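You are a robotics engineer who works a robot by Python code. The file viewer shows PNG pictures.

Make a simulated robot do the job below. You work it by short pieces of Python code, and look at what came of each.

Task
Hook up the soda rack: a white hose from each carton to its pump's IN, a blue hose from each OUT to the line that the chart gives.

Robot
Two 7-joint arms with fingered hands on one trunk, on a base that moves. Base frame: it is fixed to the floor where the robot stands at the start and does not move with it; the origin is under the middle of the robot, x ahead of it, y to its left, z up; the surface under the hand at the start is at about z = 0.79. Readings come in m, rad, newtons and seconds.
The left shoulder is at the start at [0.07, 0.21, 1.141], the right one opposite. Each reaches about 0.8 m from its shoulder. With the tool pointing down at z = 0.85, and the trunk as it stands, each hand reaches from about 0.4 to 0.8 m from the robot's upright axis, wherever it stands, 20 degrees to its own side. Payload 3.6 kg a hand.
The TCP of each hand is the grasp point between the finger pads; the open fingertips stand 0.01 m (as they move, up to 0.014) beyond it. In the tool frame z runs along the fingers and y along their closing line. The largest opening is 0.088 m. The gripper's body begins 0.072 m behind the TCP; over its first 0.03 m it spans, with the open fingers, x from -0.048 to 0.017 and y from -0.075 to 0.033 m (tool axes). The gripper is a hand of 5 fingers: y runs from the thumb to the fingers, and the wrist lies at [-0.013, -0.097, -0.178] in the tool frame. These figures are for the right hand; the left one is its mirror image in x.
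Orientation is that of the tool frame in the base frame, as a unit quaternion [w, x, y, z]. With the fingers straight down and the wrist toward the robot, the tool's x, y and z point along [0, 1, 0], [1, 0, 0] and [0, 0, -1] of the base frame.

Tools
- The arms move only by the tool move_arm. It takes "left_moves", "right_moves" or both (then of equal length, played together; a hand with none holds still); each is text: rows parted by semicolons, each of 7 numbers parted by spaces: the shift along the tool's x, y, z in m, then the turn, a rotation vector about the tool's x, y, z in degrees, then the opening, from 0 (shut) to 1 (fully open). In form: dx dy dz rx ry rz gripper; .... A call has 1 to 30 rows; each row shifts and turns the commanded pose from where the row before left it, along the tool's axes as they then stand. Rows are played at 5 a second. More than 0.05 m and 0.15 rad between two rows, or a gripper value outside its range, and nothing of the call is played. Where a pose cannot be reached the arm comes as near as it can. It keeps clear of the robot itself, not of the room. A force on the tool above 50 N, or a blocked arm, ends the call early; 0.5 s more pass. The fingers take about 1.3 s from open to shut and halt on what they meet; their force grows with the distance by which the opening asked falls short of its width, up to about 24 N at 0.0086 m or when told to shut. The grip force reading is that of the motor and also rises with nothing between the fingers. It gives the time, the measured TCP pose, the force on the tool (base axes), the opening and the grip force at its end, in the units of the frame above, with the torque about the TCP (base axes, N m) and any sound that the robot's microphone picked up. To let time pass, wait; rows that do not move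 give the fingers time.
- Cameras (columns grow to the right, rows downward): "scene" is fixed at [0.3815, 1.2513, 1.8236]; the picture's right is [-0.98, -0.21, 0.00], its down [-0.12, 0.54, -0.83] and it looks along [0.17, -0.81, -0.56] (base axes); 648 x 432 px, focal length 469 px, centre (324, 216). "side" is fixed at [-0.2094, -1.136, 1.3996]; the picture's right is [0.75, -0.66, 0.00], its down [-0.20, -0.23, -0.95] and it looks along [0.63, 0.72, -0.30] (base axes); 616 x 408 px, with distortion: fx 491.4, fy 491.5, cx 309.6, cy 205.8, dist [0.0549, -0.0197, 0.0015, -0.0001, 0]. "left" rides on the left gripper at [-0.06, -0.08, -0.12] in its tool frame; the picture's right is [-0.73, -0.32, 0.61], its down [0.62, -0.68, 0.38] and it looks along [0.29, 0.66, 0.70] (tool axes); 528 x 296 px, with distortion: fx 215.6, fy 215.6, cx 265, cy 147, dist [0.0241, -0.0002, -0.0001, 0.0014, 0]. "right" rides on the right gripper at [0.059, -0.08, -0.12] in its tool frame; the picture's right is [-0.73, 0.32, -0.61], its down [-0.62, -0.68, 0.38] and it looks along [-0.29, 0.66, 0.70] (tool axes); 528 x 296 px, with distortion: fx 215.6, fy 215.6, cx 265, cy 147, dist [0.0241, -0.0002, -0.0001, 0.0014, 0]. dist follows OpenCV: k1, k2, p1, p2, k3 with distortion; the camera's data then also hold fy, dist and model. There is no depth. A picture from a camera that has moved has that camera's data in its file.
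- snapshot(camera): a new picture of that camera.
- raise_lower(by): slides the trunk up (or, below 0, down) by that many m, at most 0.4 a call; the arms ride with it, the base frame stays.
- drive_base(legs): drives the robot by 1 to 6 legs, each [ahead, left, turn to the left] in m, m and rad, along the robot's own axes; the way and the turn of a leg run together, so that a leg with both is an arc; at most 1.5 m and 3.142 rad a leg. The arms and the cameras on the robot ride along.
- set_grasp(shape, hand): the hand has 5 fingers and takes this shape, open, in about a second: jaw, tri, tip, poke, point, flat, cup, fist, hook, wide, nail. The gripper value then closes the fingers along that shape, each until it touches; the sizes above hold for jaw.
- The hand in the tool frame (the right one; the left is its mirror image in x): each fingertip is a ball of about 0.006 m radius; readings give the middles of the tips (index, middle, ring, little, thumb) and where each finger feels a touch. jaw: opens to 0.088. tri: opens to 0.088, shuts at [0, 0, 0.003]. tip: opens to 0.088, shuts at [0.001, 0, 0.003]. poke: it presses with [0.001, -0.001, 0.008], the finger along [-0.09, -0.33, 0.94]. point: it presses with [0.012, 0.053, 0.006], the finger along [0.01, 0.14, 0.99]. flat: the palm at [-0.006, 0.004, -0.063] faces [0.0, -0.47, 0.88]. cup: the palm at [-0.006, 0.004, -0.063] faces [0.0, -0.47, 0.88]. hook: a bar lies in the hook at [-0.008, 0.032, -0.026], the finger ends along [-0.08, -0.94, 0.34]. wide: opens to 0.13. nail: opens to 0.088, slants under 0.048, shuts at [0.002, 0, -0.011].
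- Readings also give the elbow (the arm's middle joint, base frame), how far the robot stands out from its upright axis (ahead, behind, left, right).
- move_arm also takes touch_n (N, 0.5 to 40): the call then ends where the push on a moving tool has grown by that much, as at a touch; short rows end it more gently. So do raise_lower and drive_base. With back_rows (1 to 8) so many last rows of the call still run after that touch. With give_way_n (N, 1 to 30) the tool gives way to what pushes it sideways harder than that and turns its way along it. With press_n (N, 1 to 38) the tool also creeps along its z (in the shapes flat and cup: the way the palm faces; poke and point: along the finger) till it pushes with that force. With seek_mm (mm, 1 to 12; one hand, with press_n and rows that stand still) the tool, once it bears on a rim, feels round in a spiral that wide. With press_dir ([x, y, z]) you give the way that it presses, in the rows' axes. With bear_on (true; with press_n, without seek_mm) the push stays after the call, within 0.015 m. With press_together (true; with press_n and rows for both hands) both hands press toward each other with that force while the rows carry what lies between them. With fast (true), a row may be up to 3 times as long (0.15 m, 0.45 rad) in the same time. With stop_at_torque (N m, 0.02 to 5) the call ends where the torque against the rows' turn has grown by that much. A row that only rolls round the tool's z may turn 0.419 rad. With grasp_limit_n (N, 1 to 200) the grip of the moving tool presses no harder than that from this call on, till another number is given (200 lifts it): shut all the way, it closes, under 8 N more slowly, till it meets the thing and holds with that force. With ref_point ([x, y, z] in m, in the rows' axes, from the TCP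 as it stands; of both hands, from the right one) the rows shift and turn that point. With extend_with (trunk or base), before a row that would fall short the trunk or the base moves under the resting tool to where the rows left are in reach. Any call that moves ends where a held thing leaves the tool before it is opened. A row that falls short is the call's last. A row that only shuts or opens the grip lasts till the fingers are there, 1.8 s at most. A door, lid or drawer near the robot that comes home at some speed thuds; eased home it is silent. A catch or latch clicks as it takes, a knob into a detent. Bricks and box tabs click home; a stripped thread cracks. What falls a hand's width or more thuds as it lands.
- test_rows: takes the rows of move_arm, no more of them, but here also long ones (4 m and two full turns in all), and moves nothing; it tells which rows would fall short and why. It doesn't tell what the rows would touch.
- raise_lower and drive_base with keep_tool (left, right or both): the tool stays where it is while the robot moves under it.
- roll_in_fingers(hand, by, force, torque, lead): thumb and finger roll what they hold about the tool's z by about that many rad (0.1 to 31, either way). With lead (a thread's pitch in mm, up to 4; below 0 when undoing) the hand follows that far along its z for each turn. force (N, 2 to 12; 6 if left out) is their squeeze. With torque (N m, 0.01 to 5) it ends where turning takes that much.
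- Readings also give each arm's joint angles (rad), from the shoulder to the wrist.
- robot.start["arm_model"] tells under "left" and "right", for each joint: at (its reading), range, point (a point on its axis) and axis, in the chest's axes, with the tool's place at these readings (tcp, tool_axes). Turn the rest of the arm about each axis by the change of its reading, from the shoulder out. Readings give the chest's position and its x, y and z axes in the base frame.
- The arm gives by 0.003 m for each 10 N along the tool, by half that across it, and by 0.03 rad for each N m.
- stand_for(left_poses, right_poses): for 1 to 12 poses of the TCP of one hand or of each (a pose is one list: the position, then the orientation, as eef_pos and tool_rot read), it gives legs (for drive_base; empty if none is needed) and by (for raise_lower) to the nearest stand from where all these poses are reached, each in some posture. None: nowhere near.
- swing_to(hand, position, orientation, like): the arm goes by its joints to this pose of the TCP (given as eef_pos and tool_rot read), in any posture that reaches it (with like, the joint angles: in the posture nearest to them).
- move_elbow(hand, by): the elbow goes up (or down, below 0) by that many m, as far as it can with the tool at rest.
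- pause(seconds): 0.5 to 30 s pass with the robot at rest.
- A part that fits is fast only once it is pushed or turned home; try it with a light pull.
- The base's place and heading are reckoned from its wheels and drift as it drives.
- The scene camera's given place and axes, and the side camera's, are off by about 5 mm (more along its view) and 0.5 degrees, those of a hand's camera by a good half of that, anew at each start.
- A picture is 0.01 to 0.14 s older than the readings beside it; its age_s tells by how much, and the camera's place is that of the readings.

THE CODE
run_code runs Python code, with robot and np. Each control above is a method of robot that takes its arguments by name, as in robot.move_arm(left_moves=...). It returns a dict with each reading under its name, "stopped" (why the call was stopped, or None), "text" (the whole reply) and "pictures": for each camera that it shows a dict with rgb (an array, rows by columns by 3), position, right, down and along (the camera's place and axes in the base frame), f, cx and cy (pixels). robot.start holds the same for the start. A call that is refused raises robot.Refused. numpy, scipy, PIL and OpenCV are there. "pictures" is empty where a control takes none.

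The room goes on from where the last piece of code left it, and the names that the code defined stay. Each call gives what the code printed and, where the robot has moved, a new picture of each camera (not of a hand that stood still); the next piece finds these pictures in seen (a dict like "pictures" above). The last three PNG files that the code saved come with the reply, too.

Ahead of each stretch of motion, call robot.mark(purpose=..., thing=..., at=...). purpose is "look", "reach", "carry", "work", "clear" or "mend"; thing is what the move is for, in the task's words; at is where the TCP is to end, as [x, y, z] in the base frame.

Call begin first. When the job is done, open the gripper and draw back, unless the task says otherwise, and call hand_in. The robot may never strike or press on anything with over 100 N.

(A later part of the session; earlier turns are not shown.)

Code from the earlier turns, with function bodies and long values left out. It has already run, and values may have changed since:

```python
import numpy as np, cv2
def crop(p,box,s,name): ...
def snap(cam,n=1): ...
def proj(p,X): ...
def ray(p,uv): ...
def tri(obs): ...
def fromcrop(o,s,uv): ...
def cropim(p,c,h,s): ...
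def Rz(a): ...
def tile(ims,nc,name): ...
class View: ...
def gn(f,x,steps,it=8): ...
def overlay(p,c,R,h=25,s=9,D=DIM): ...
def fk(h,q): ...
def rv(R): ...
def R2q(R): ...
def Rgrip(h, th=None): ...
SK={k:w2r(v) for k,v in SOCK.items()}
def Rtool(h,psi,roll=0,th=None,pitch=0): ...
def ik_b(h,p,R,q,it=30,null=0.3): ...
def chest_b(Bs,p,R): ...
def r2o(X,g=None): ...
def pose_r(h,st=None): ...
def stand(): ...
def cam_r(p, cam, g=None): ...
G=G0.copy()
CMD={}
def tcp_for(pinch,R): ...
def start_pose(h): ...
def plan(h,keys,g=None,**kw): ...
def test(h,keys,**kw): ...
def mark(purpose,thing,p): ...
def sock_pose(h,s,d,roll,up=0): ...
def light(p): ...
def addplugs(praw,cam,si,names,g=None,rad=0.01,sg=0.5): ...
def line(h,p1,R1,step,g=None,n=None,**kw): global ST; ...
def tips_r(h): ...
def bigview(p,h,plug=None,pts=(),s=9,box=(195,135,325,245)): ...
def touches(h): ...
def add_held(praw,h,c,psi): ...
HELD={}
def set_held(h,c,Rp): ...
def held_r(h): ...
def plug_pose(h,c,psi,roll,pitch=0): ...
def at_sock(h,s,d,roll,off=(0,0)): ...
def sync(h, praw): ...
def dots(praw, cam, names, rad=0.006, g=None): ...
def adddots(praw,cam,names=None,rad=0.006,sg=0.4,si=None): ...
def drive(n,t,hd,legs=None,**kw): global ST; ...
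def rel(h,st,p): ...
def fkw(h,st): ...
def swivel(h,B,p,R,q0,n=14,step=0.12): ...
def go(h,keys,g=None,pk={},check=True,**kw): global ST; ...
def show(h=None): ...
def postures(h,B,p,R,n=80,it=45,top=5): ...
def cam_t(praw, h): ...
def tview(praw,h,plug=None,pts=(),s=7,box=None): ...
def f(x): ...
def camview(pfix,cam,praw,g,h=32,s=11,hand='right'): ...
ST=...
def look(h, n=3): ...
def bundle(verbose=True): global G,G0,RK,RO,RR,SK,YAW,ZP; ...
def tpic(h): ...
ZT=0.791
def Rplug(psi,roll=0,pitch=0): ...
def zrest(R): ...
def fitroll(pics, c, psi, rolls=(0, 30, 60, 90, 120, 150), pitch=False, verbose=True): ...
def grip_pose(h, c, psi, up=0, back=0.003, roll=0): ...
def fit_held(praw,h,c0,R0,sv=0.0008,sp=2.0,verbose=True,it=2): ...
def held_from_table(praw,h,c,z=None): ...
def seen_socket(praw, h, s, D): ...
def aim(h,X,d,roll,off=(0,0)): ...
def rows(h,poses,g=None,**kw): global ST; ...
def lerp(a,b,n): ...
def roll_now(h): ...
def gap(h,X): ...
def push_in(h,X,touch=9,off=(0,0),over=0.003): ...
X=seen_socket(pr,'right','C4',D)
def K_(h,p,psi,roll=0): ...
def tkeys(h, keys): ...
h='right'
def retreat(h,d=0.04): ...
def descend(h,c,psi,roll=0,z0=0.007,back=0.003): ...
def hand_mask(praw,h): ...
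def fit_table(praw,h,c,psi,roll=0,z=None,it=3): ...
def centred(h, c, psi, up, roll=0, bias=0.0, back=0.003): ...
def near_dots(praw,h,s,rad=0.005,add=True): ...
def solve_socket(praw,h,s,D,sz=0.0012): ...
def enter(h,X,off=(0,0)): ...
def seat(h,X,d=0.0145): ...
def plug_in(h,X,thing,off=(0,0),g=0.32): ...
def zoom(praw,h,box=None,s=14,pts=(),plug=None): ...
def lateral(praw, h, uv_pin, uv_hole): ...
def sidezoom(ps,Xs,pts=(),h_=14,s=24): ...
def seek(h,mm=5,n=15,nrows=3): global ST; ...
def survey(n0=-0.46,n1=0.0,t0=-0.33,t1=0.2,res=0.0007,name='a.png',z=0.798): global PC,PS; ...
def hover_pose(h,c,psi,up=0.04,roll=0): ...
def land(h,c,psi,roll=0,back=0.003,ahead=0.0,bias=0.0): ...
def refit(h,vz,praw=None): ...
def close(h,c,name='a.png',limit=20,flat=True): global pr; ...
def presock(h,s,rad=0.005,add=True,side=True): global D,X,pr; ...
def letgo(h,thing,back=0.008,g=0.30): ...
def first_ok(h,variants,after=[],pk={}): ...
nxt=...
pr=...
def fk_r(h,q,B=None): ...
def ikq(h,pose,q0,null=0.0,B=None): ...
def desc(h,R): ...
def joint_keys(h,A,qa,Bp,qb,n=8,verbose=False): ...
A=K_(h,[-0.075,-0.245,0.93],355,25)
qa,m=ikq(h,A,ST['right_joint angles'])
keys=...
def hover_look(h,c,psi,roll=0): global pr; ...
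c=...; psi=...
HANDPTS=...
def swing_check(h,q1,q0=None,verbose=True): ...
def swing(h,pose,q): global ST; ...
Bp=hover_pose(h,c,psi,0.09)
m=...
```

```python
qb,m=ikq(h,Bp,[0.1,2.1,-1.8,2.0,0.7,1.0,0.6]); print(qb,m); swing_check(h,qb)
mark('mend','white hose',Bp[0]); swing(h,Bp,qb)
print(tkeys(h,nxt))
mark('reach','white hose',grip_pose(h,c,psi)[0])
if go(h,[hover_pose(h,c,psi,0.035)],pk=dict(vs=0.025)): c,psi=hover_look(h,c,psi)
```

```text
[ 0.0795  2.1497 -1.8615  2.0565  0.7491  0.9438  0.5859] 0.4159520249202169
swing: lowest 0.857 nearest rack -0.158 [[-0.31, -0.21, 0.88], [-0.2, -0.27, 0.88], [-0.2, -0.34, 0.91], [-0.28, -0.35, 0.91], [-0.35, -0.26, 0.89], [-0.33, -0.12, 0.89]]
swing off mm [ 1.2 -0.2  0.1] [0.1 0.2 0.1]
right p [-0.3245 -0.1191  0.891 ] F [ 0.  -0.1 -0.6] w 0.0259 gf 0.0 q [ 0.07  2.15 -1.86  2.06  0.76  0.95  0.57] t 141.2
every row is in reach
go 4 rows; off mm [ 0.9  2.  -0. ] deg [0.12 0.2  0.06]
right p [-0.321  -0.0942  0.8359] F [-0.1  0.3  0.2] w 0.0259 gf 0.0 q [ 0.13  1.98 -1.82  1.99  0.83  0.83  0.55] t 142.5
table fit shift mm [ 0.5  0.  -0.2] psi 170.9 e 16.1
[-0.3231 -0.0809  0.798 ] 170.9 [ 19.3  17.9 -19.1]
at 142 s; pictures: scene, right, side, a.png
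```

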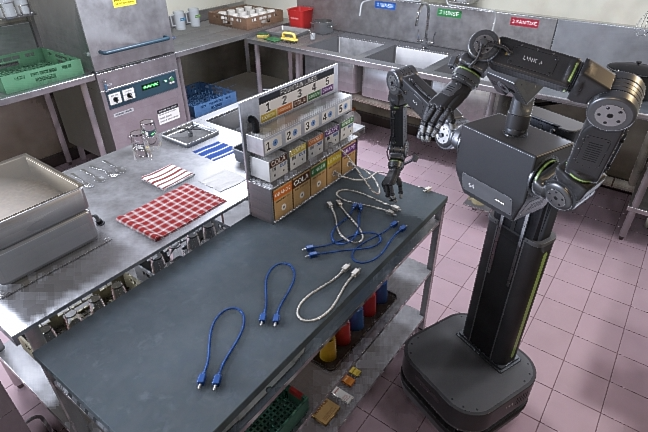

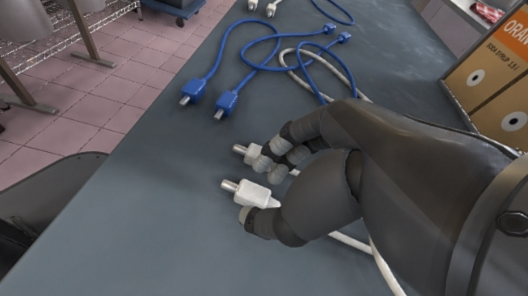

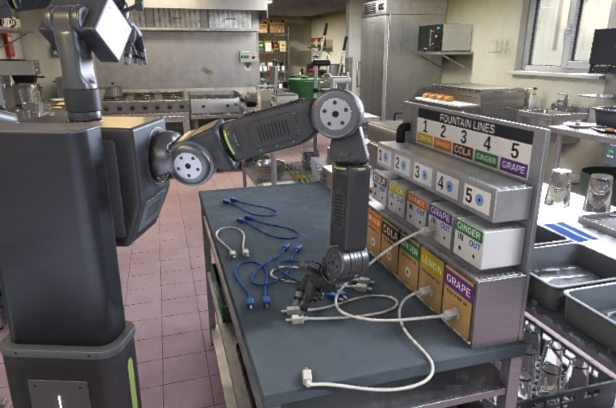

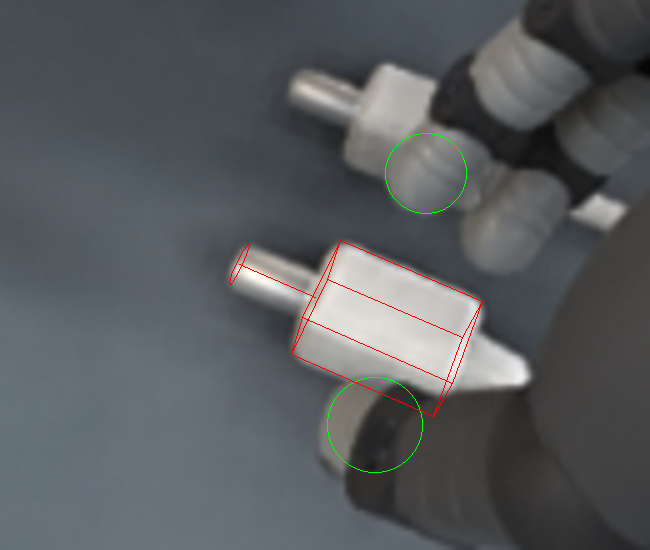

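```python
def land(h,c,psi,roll=0,back=0.004,ahead=0.0,tight=False):
    a=start_pose(h); C=lambda up,bias,bk: centred(h,c,psi,up,roll,bias,bk)
    m=C(0.020,0.003 if tight else 0,back-ahead); b=C(0.007,0.0045 if tight else 0,back-ahead); b2=C(0.003,0.0075 if tight else 0,back); e=C(-0.002,0.008 if tight else 0,back)
    n=max(1,int(np.ceil(np.linalg.norm(m[0]-a[0])/0.005)))
    rows(h,lerp(a,m,n)+lerp(m,b,3)+lerp(b,b2,2)+lerp(b2,e,3),touch_n=3.0)
    z=tips_r(h)[[0,1,4],2]-ZT; print('   tips z',z.round(4)); return z.min()<0.0095
if land(h,c,psi,tight=True): print(close(h,c,limit=200))
```

```text
right p [-0.3185 -0.0901  0.8045] F [-0.4  0.1  2.3] w 0.0254 gf 0.1 q [ 0.14  1.87 -1.82  1.91  0.87  0.8   0.52] t 145.4
   tips [[6.9, 19.3, 4.1], [-0.1, -19.1, 1.7]] touch [[-10.8, 16.7, 9.4]]
  EXTRA: ["stopped in row 12 (right hand): the force on the tool changed by as much as was asked; the commanded pose now lies on the row's line, as far along as the tool got"]
   tips z [0.0127 0.0081 0.0119]
right p [-0.3187 -0.0901  0.8042] F [-1.2 -0.1  0.3] w 0.0127 gf 16.7 q [ 0.14  1.87 -1.82  1.91  0.87  0.8   0.52] t 146.8
   tips [[6.0, 10.4, 3.1], [0.7, -13.1, 2.4]] touch [[5.8, 6.5, 3.5], [-7.7, 7.6, 2.4], [0.1, -8.8, 2.3]]
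from table [ 5.   1.3 -2.1]
held: centre [ 4.5  1.2 -1.4] tip [32.   1.9 -1.4] roll/pitch/yaw [-5.1  0.   1.5] change [-0.5 -0.1 -0.  -5.1  0.   1.5] e 17.9
True
at 147 s; pictures: scene, right, side, a.png
```

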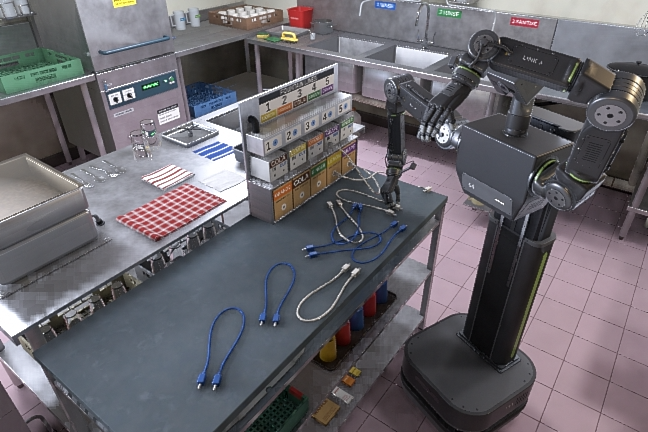

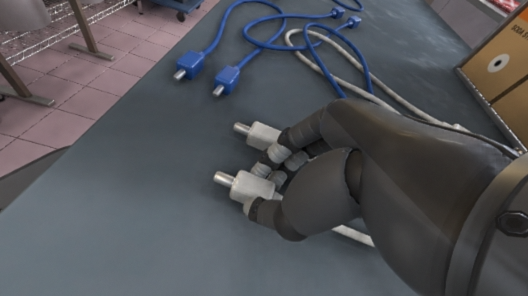

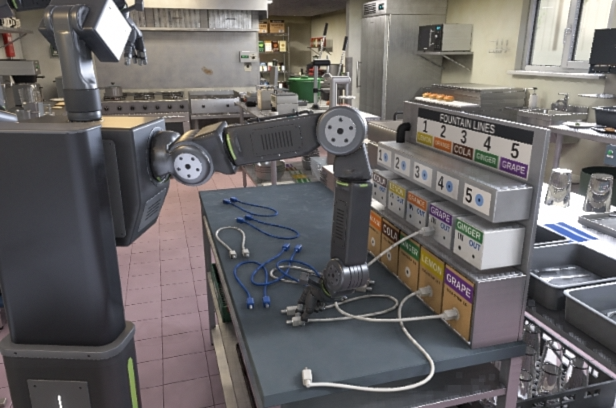

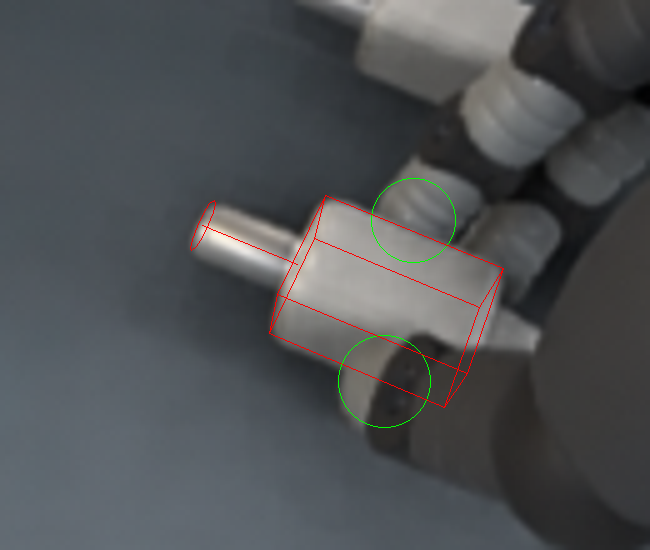

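```python
def unroll(h):
    c,R=HELD[h]; N=Rgrip(h).T; x=R[:,0]; y=np.cross(N[:,2],x); y/=np.linalg.norm(y); HELD[h]=(c,np.c_[x,y,np.cross(x,y)])
unroll(h); c,_=held_r(h); roll=10
keys=[plug_pose(h,c+[-0.01,0,0.07],175,0),plug_pose(h,[-0.35,-0.07,0.97],230,15),plug_pose(h,[-0.25,0.0,0.98],290,22),plug_pose(h,[-0.125,0.01,0.89],345,15),at_sock(h,'C3',0.028,roll)]
print(tkeys(h,keys+[at_sock(h,'C3',-0.009,roll)]))
mark('carry','white hose',at_sock(h,'C3',0,roll)[0])
if go(h,keys,pk=dict(vs=0.04,ws=0.135)): presock(h,'C3')
```

```text
every row is in reach
go 28 rows; off mm [-1.1 -0.9 -1.4] deg [-0.26  0.56  0.1 ]
right p [-0.0481 -0.0026  0.8399] F [ 0.9 -0.3  0.4] w 0.007 gf 17.6 q [-0.65  1.94 -0.35  1.66 -1.79  1.01  0.22] t 153.0
   tips [[9.0, 8.7, 4.1], [-1.0, -11.5, 1.5]] touch [[6.8, 5.5, 3.0], [-5.0, 7.1, 3.2], [0.0, -9.4, 1.8]]
{'C3': ([-0.1, -0.2], 0.9)}
socket - model mm [-0. -0. -0.] res [-0. -0.]
body front - socket mm [-28.4   0.1  -0.8] axis [ 1.     0.    -0.007]
at 153 s; pictures: scene, right, side, a.png
```

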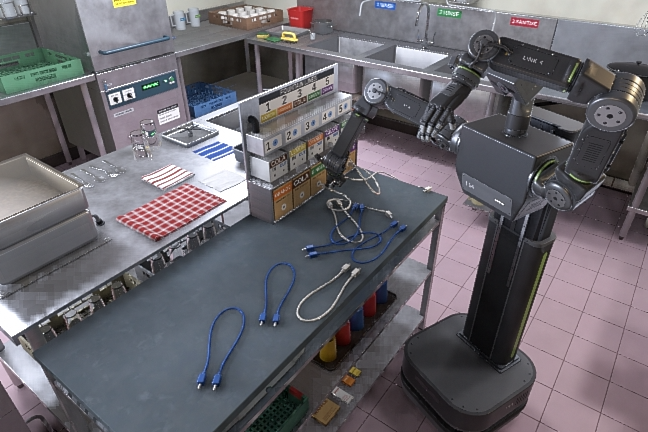

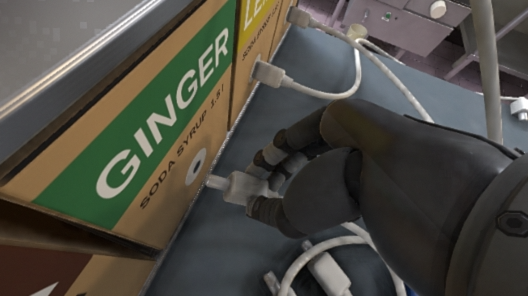

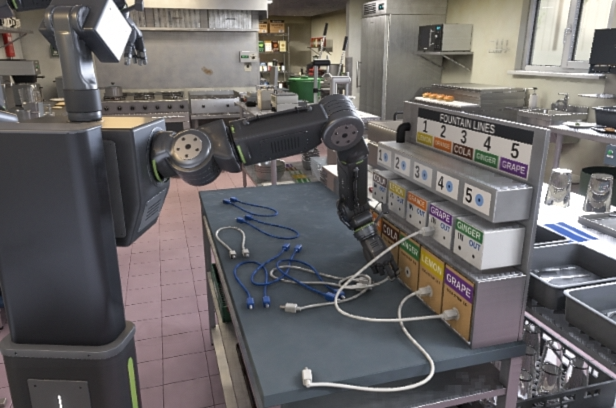

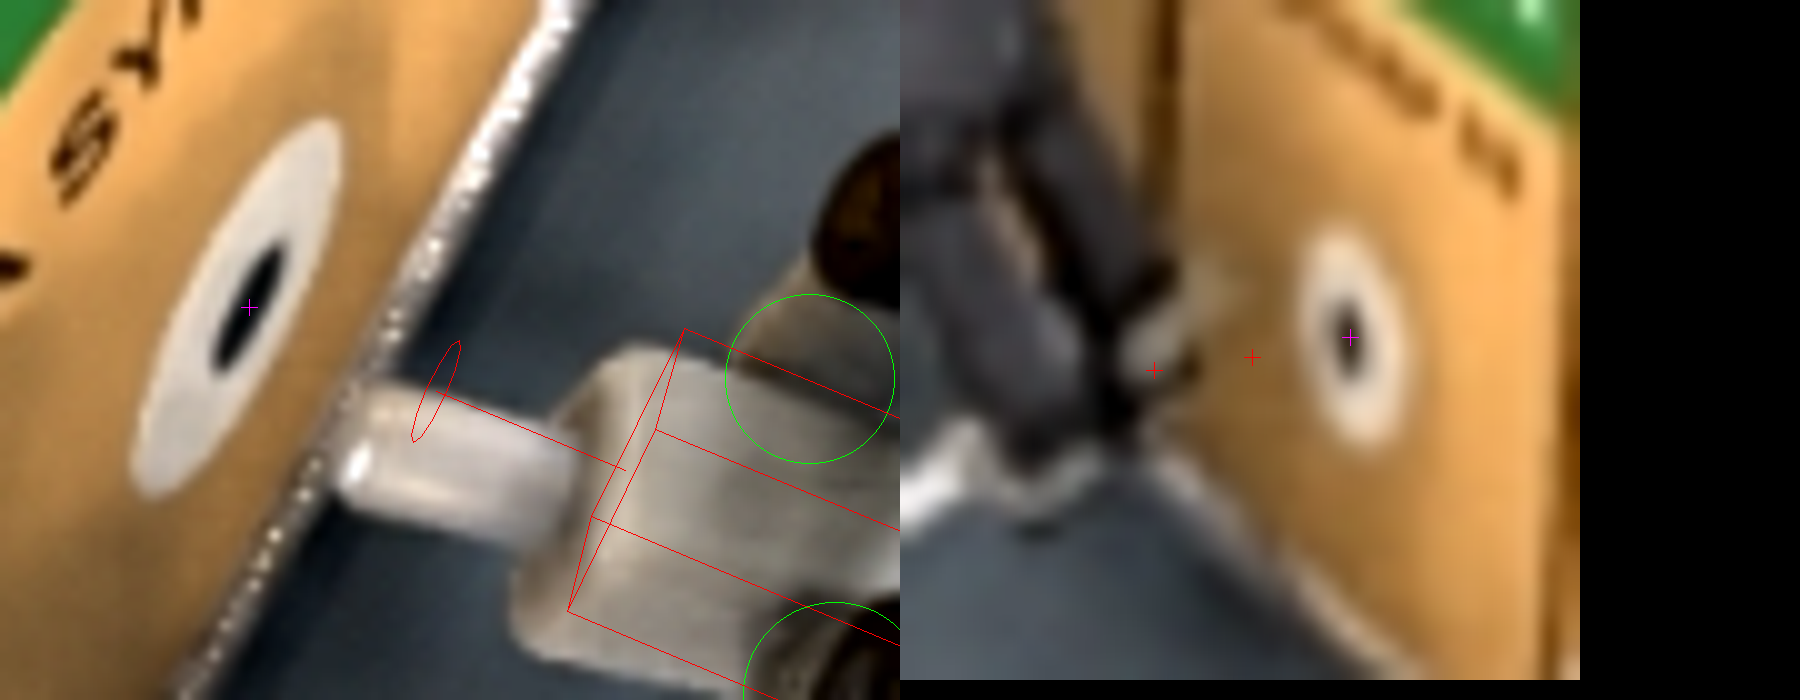

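```python
print(ST['right_fingertips'])
ps=snap('side',8); pS=cam_r(ps,'side'); c,Rp=held_r(h); uv=proj(pS,c+SK['C3']-X+Rp[:,0]*0.0275)[0]; o=(int(round(uv[0]))-17,int(round(uv[1]))-17)
tip,e=tri([(cam_r(pr,h),fromcrop((172,136),10,(357,440))),(pS,fromcrop(o,20,(328,288)))]); print('tip moved mm',((tip-c-Rp[:,0]*0.0275)*1000).round(1),e)
crop(pr,(180,130,330,296),5,'b.png'); survey()
```

```text
[[0.009, 0.0087, 0.0041], [-0.0047, 0.0107, 0.0035], [-0.0215, -0.0032, -0.0547], [-0.0307, -0.0045, -0.06], [-0.001, -0.0115, 0.0015]]
tip moved mm [1.1 7.8 6.6] [array([1., 1.]), array([ 0.3, -0.1])]
at 153 s; pictures: b.png, a.png
```

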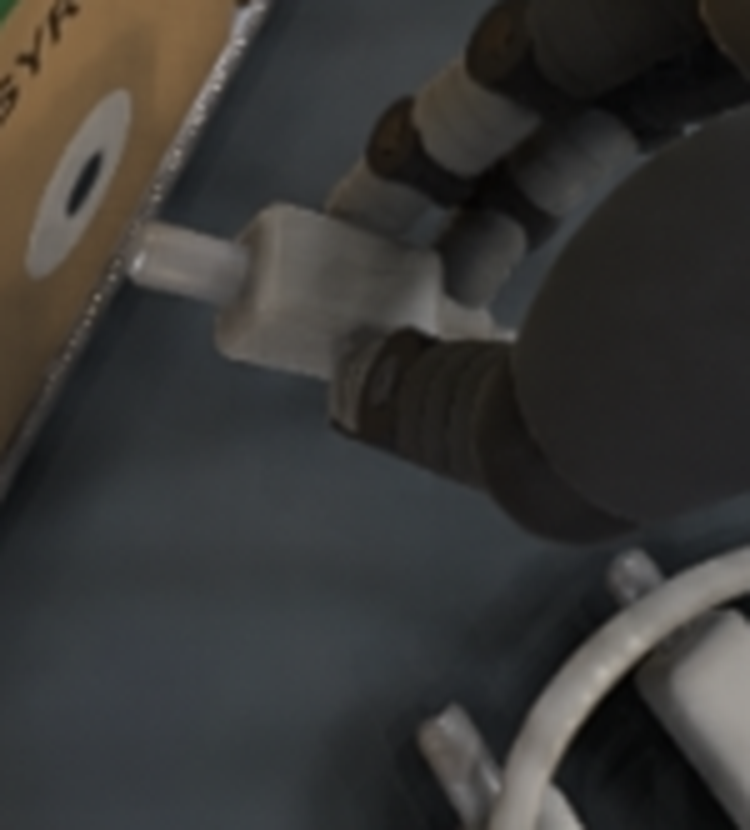

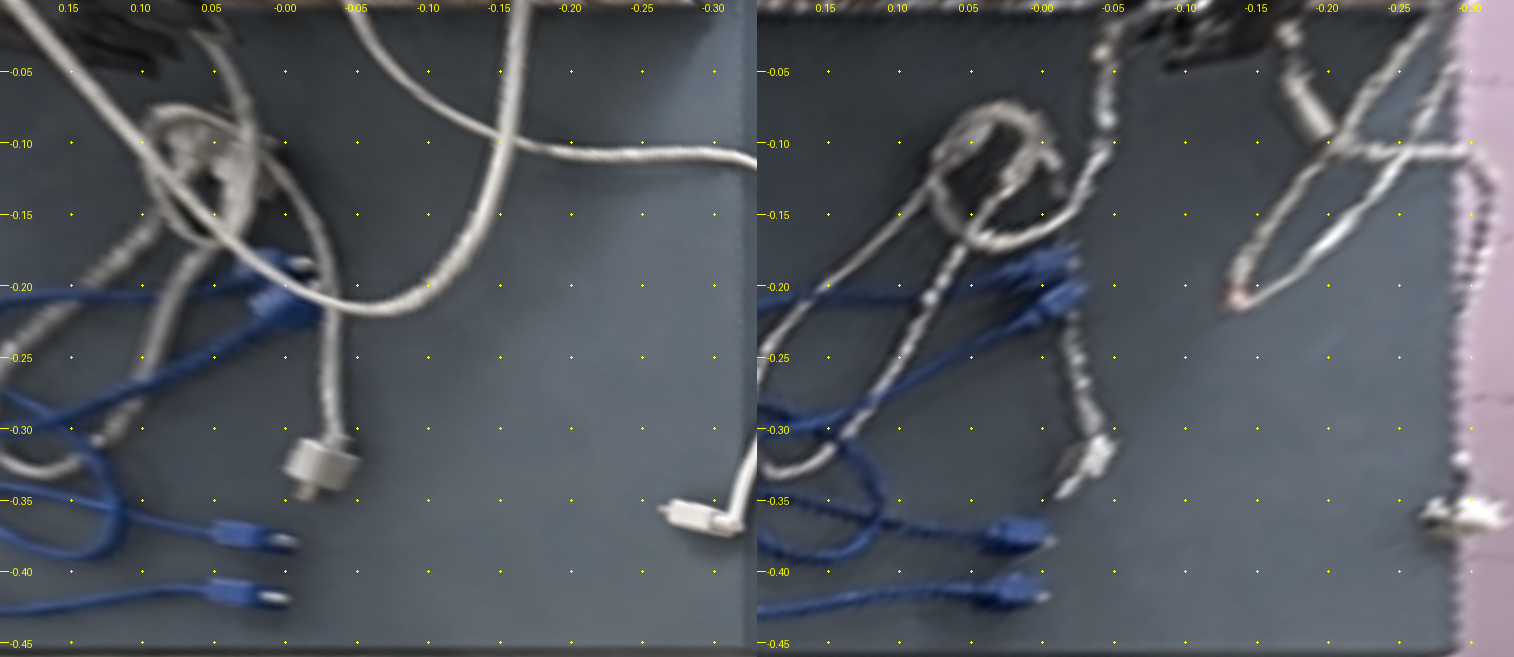

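```python
R=Rtool(h,-4,0); pt=tcp_for([-0.066,-0.032,0.8045],R)
mark('mend','white hose',pt)
if go(h,[(pt+[0,0,0.012],R),(pt,R)],pk=dict(vs=0.015)):
    rows(h,[(pt,R)],g=0.30,grasp_limit_n=20)
    pr=look(h); tview(pr,h).save('a.png')
```

```text
go 5 rows; off mm [-0.9  0.1 -1.4] deg [ 0.1   0.05 -0.11]
right p [-0.0682 -0.0318  0.8058] F [-0.7  0.1  1.3] w 0.0046 gf 16.8 q [-1.    1.92 -0.09  1.62 -1.82  1.13  0.3 ] t 154.8
   tips [[9.0, 8.7, 4.1], [-1.5, -12.5, 2.7]] touch [[7.7, 6.3, 3.4], [-5.3, 7.4, 6.1], [0.0, -8.6, 3.2]]
right p [-0.0681 -0.0319  0.8053] F [ 0.8 -0.4 -0.2] w 0.0281 gf 0.1 q [-1.    1.92 -0.09  1.62 -1.82  1.13  0.3 ] t 156.2
at 156 s; pictures: scene, right, side, a.png
```

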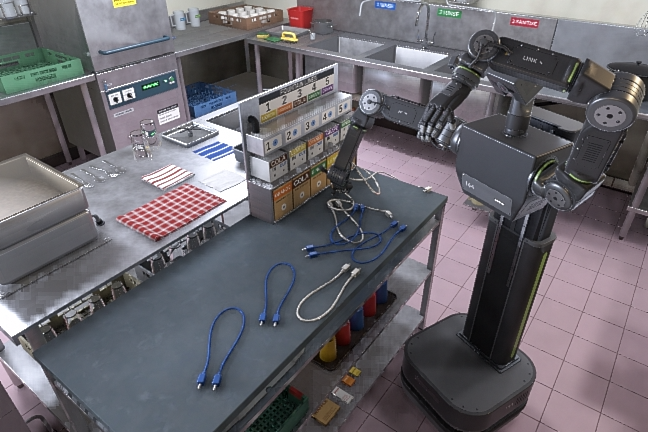

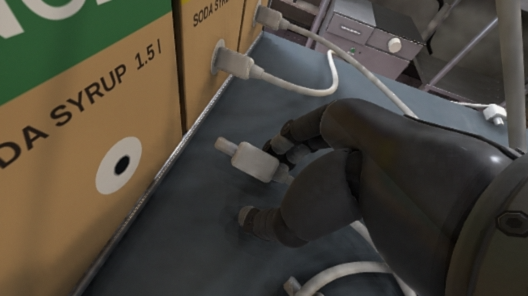

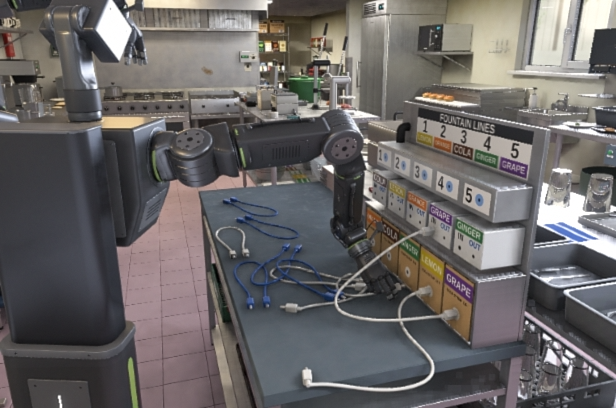

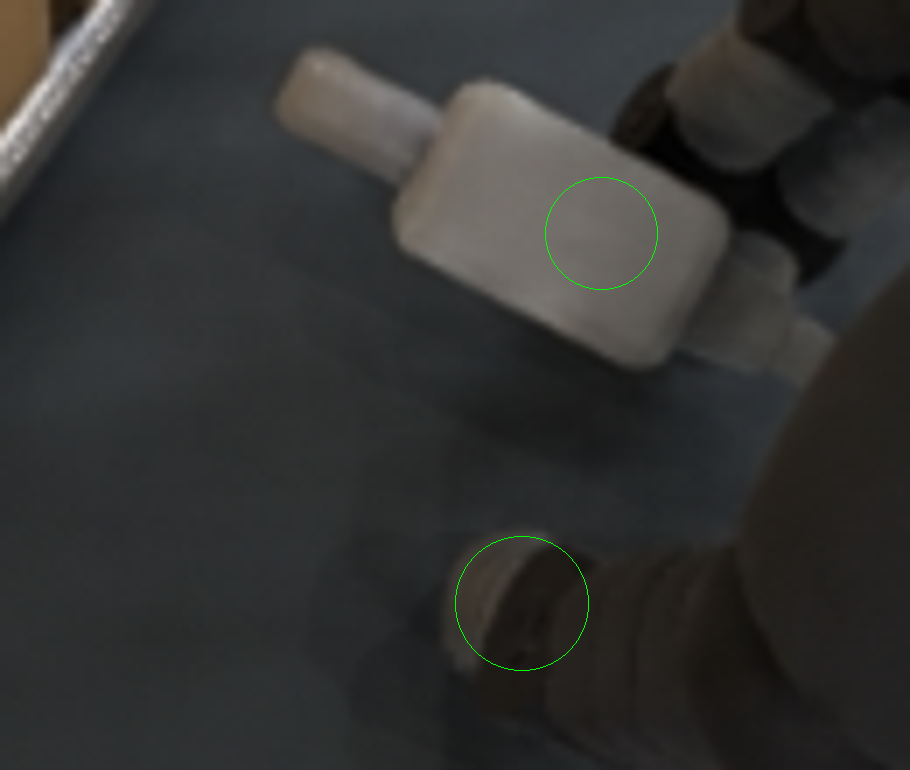

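```python
pR=cam_r(pr,h); PS=cam_r(snap('side',8),'side'); PC=cam_r(snap('scene',8),'scene')
d=ray(pR,[fromcrop((175,130),7,(560,225))])[0]; c=pR['position']+d*0.14; print(c)
res=[]
for r0 in(-30,0,30,60):
  for p0 in(-15,0):
    x=np.r_[c,-12,r0,p0]
    for k in range(2):
        v=View(pR,x[:3],Rplug(*x[3:]),pad=4); x,e=gn(lambda x:v.res(x[:3],Rplug(*x[3:])),x,[6e-4]*3+[2,5,3],10)
    res.append((e,x))
res.sort(key=lambda a:a[0])
for e,x in res[:4]: print(round(e,1),x)
x=res[0][1]; c=x[:3]; R1=Rplug(*x[3:])
tile([overlay(pR,c,R1,45,7),overlay(PS,c,R1,26,12),overlay(PC,c,R1,22,14)],3,'a.png')
```

```text
[-0.0566 -0.0396  0.8227]
12.2 [-0.056  -0.0421  0.8204 -5.0905 38.6746 -6.8857]
12.2 [-0.056  -0.0425  0.8198 -5.905  38.3968 -6.0562]
12.3 [ -0.0555  -0.044    0.8168  -0.0433 -26.229  -15.861 ]
12.4 [ -0.0555  -0.0443   0.8164  -0.2551 -25.7797 -15.725 ]
at 156 s; pictures: a.png
```

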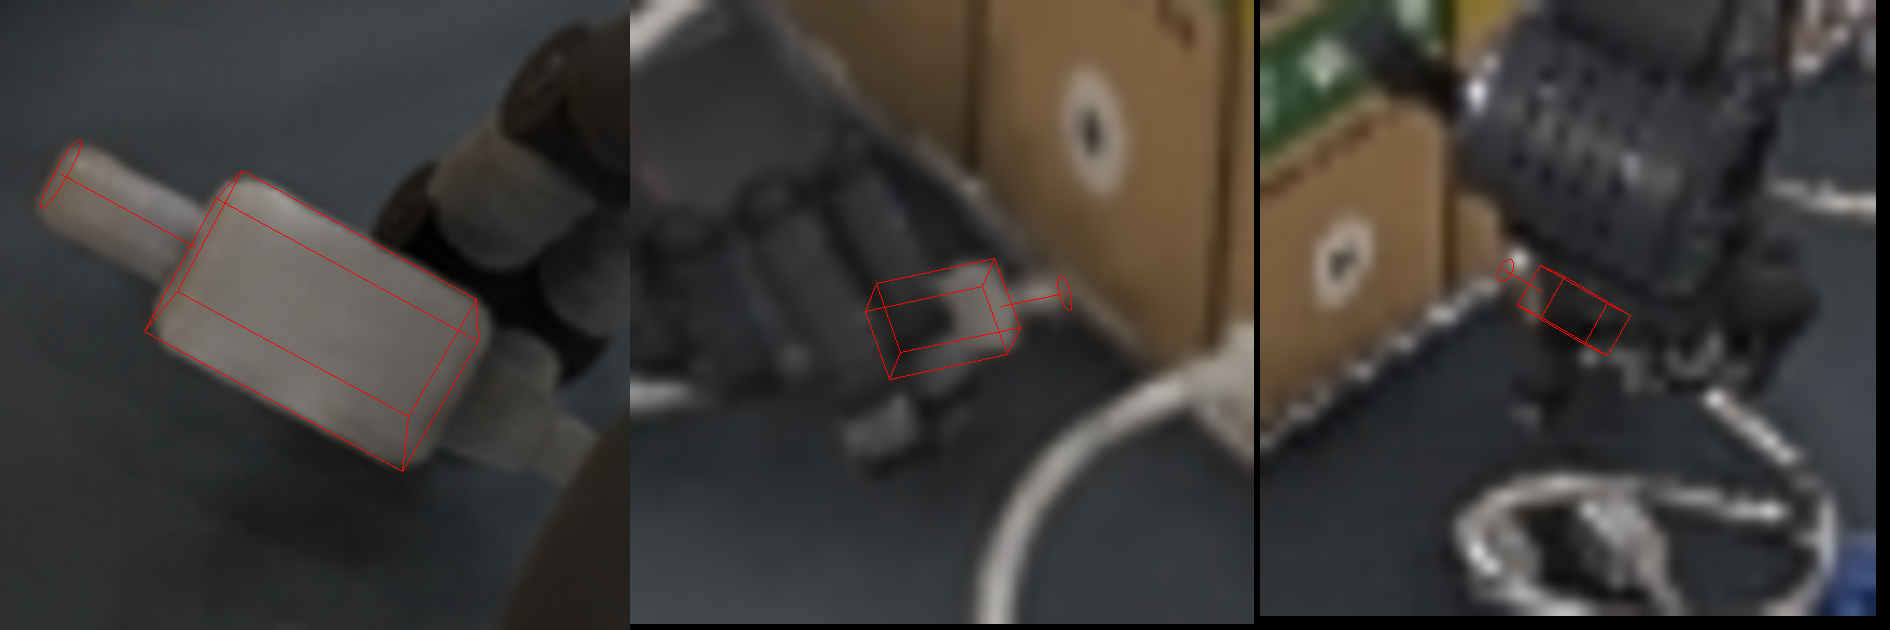

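```python
a=start_pose(h); b=(a[0]+[0.004,-0.010,0.003],a[1]); mark('mend','white hose',b[0]); rows(h,[b,b],g=0.58)
pr=look(h); PS=cam_r(snap('side',6),'side')
tile([tview(pr,h,s=6,box=(175,110,305,240)),cropim(PS,proj(PS,c)[0],30,13)[0]],2,'a.png')
```

```text
right p [-0.0651 -0.0429  0.8083] F [ 1.1 -0.4 -0.3] w 0.0495 gf 0.0 q [-0.93  1.9  -0.16  1.62 -1.84  1.12  0.28] t 157.3
at 157 s; pictures: scene, right, side, a.png
```

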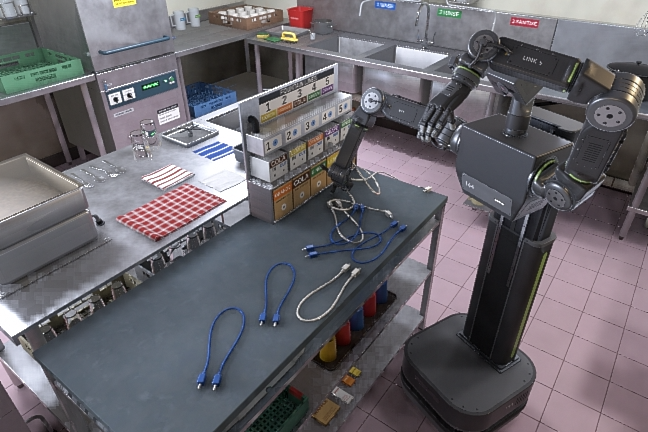

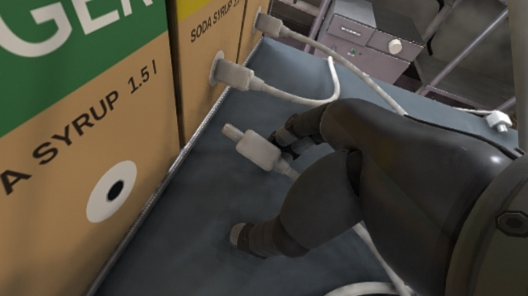

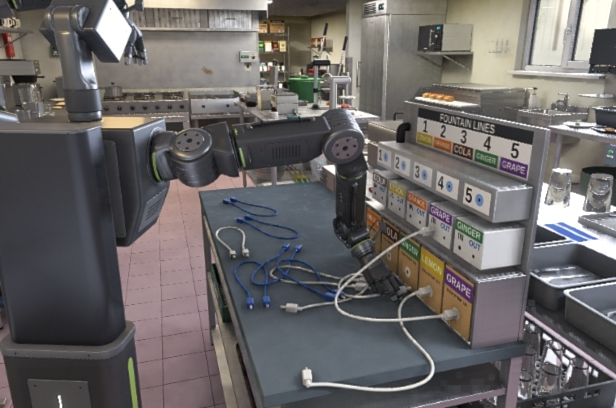

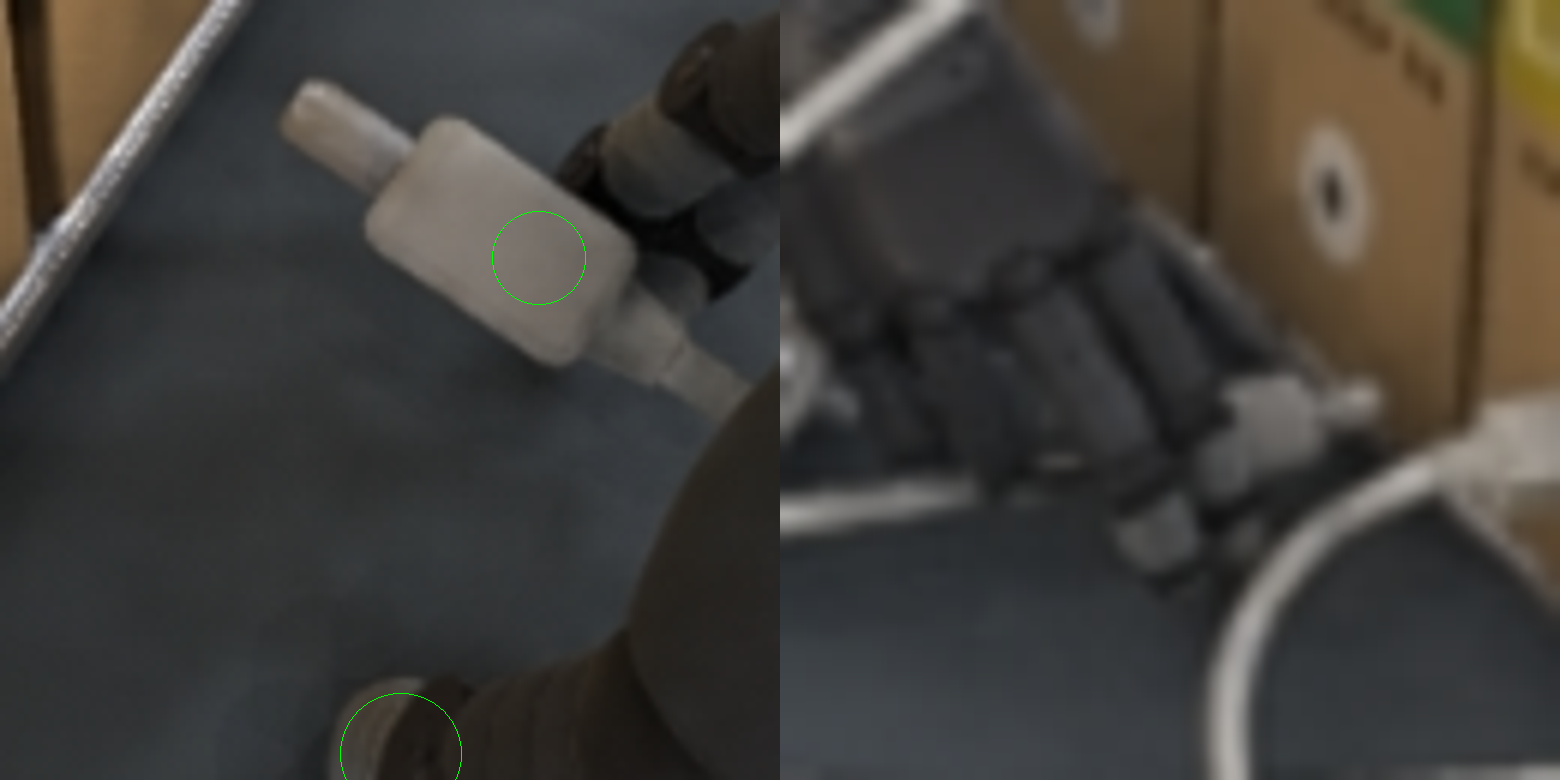

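```python
b=K_(h,[-0.062,-0.024,0.822],-4,-18); mark('mend','white hose',b[0])
if go(h,[b],g=1.0,pk=dict(vs=0.006,ws=0.06)):
    pr=look(h); PS=cam_r(snap('side',6),'side')
    tile([tview(pr,h,s=5,box=(175,100,335,260)),cropim(PS,proj(PS,c)[0],30,13)[0]],2,'a.png')
```

```text
NOT MOVED: right hand would fall short: row 5, 6 (row 5: joint 1 at its end (1 is at the shoulder); short by 0.003 m and 0.035 rad; another posture of the arm reaches the last pose; with extend_with the robot looks for a place from which the rows are in reach)
at 157 s; pictures: scene, side
```

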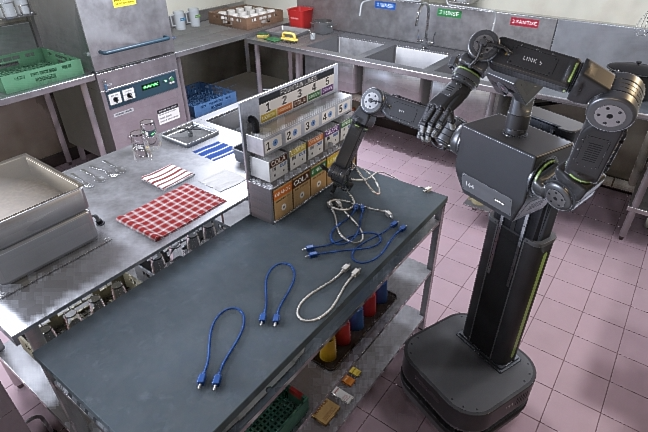

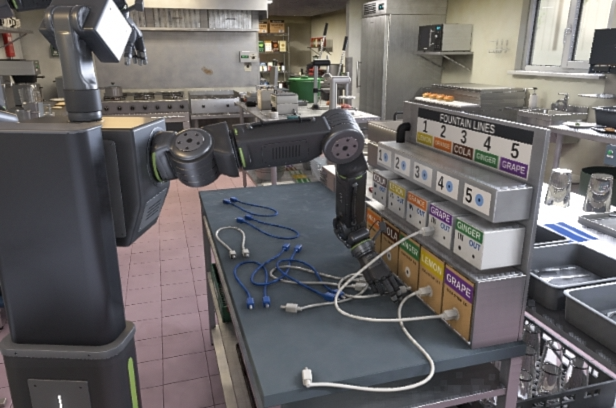

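```python
keys=first_ok(h,[((r,ps),[K_(h,[-0.062,-0.024,0.822],ps,r)]) for r,ps in((-18,-14),(-12,-6),(-8,-6))],pk=dict(vs=0.006,ws=0.06))
mark('mend','white hose',keys[0][0])
if go(h,keys,g=1.0,pk=dict(vs=0.006,ws=0.06)):
    pr=look(h); PS=cam_r(snap('side',6),'side')
    tile([tview(pr,h,s=5,box=(175,100,335,260)),cropim(PS,proj(PS,c)[0],30,13)[0]],2,'a.png')
```

```text
no (-18, -14) row 5, 6, 7 (row 5: joint 1 at its end (1 is at the shoulder); short b
  no (-12, -6) row 5 (row 5: joint 1 at its end (1 is at the shoulder); short by 0.00
ok: (-8, -6)
go 6 rows; off mm [ 0.3  0.3 -1.1] deg [ 0.16 -0.28 -0.05]
right p [-0.0629 -0.0232  0.8236] F [-0.   0.1  0.1] w 0.0874 gf 0.0 q [-1.12  2.05 -0.03  1.54 -1.65  1.22  0.24] t 159.0
at 159 s; pictures: scene, right, side, a.png
```

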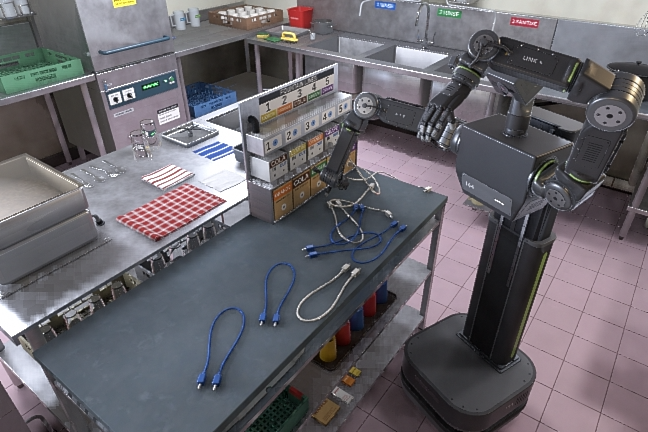

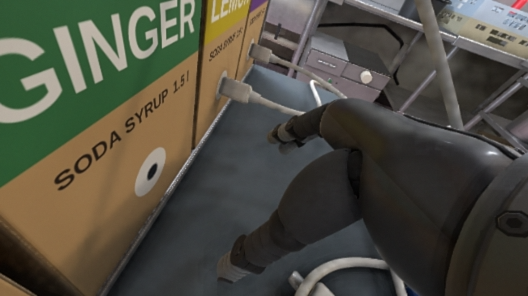

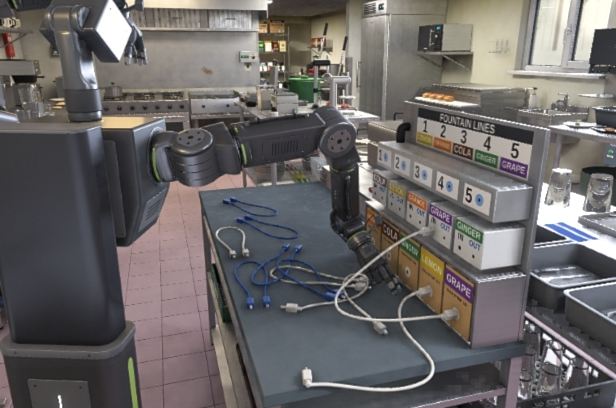

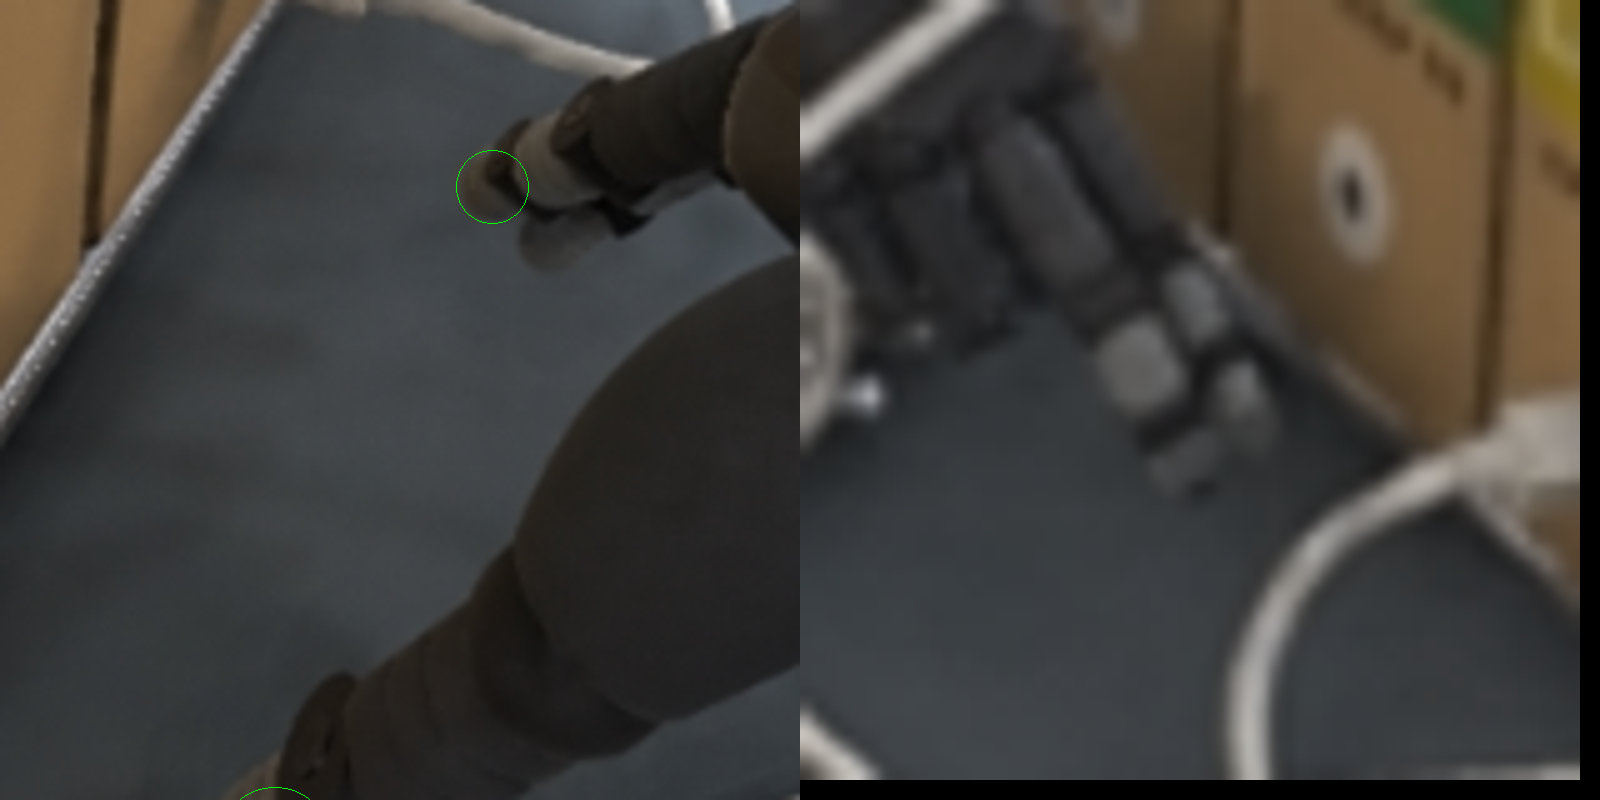

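```python
survey(); crop(PS,(260,240,470,400),6,'b.png'); crop(PC,(315,160,445,240),9,'c.png')
```

```text
at 159 s; pictures: a.png, b.png, c.png
```

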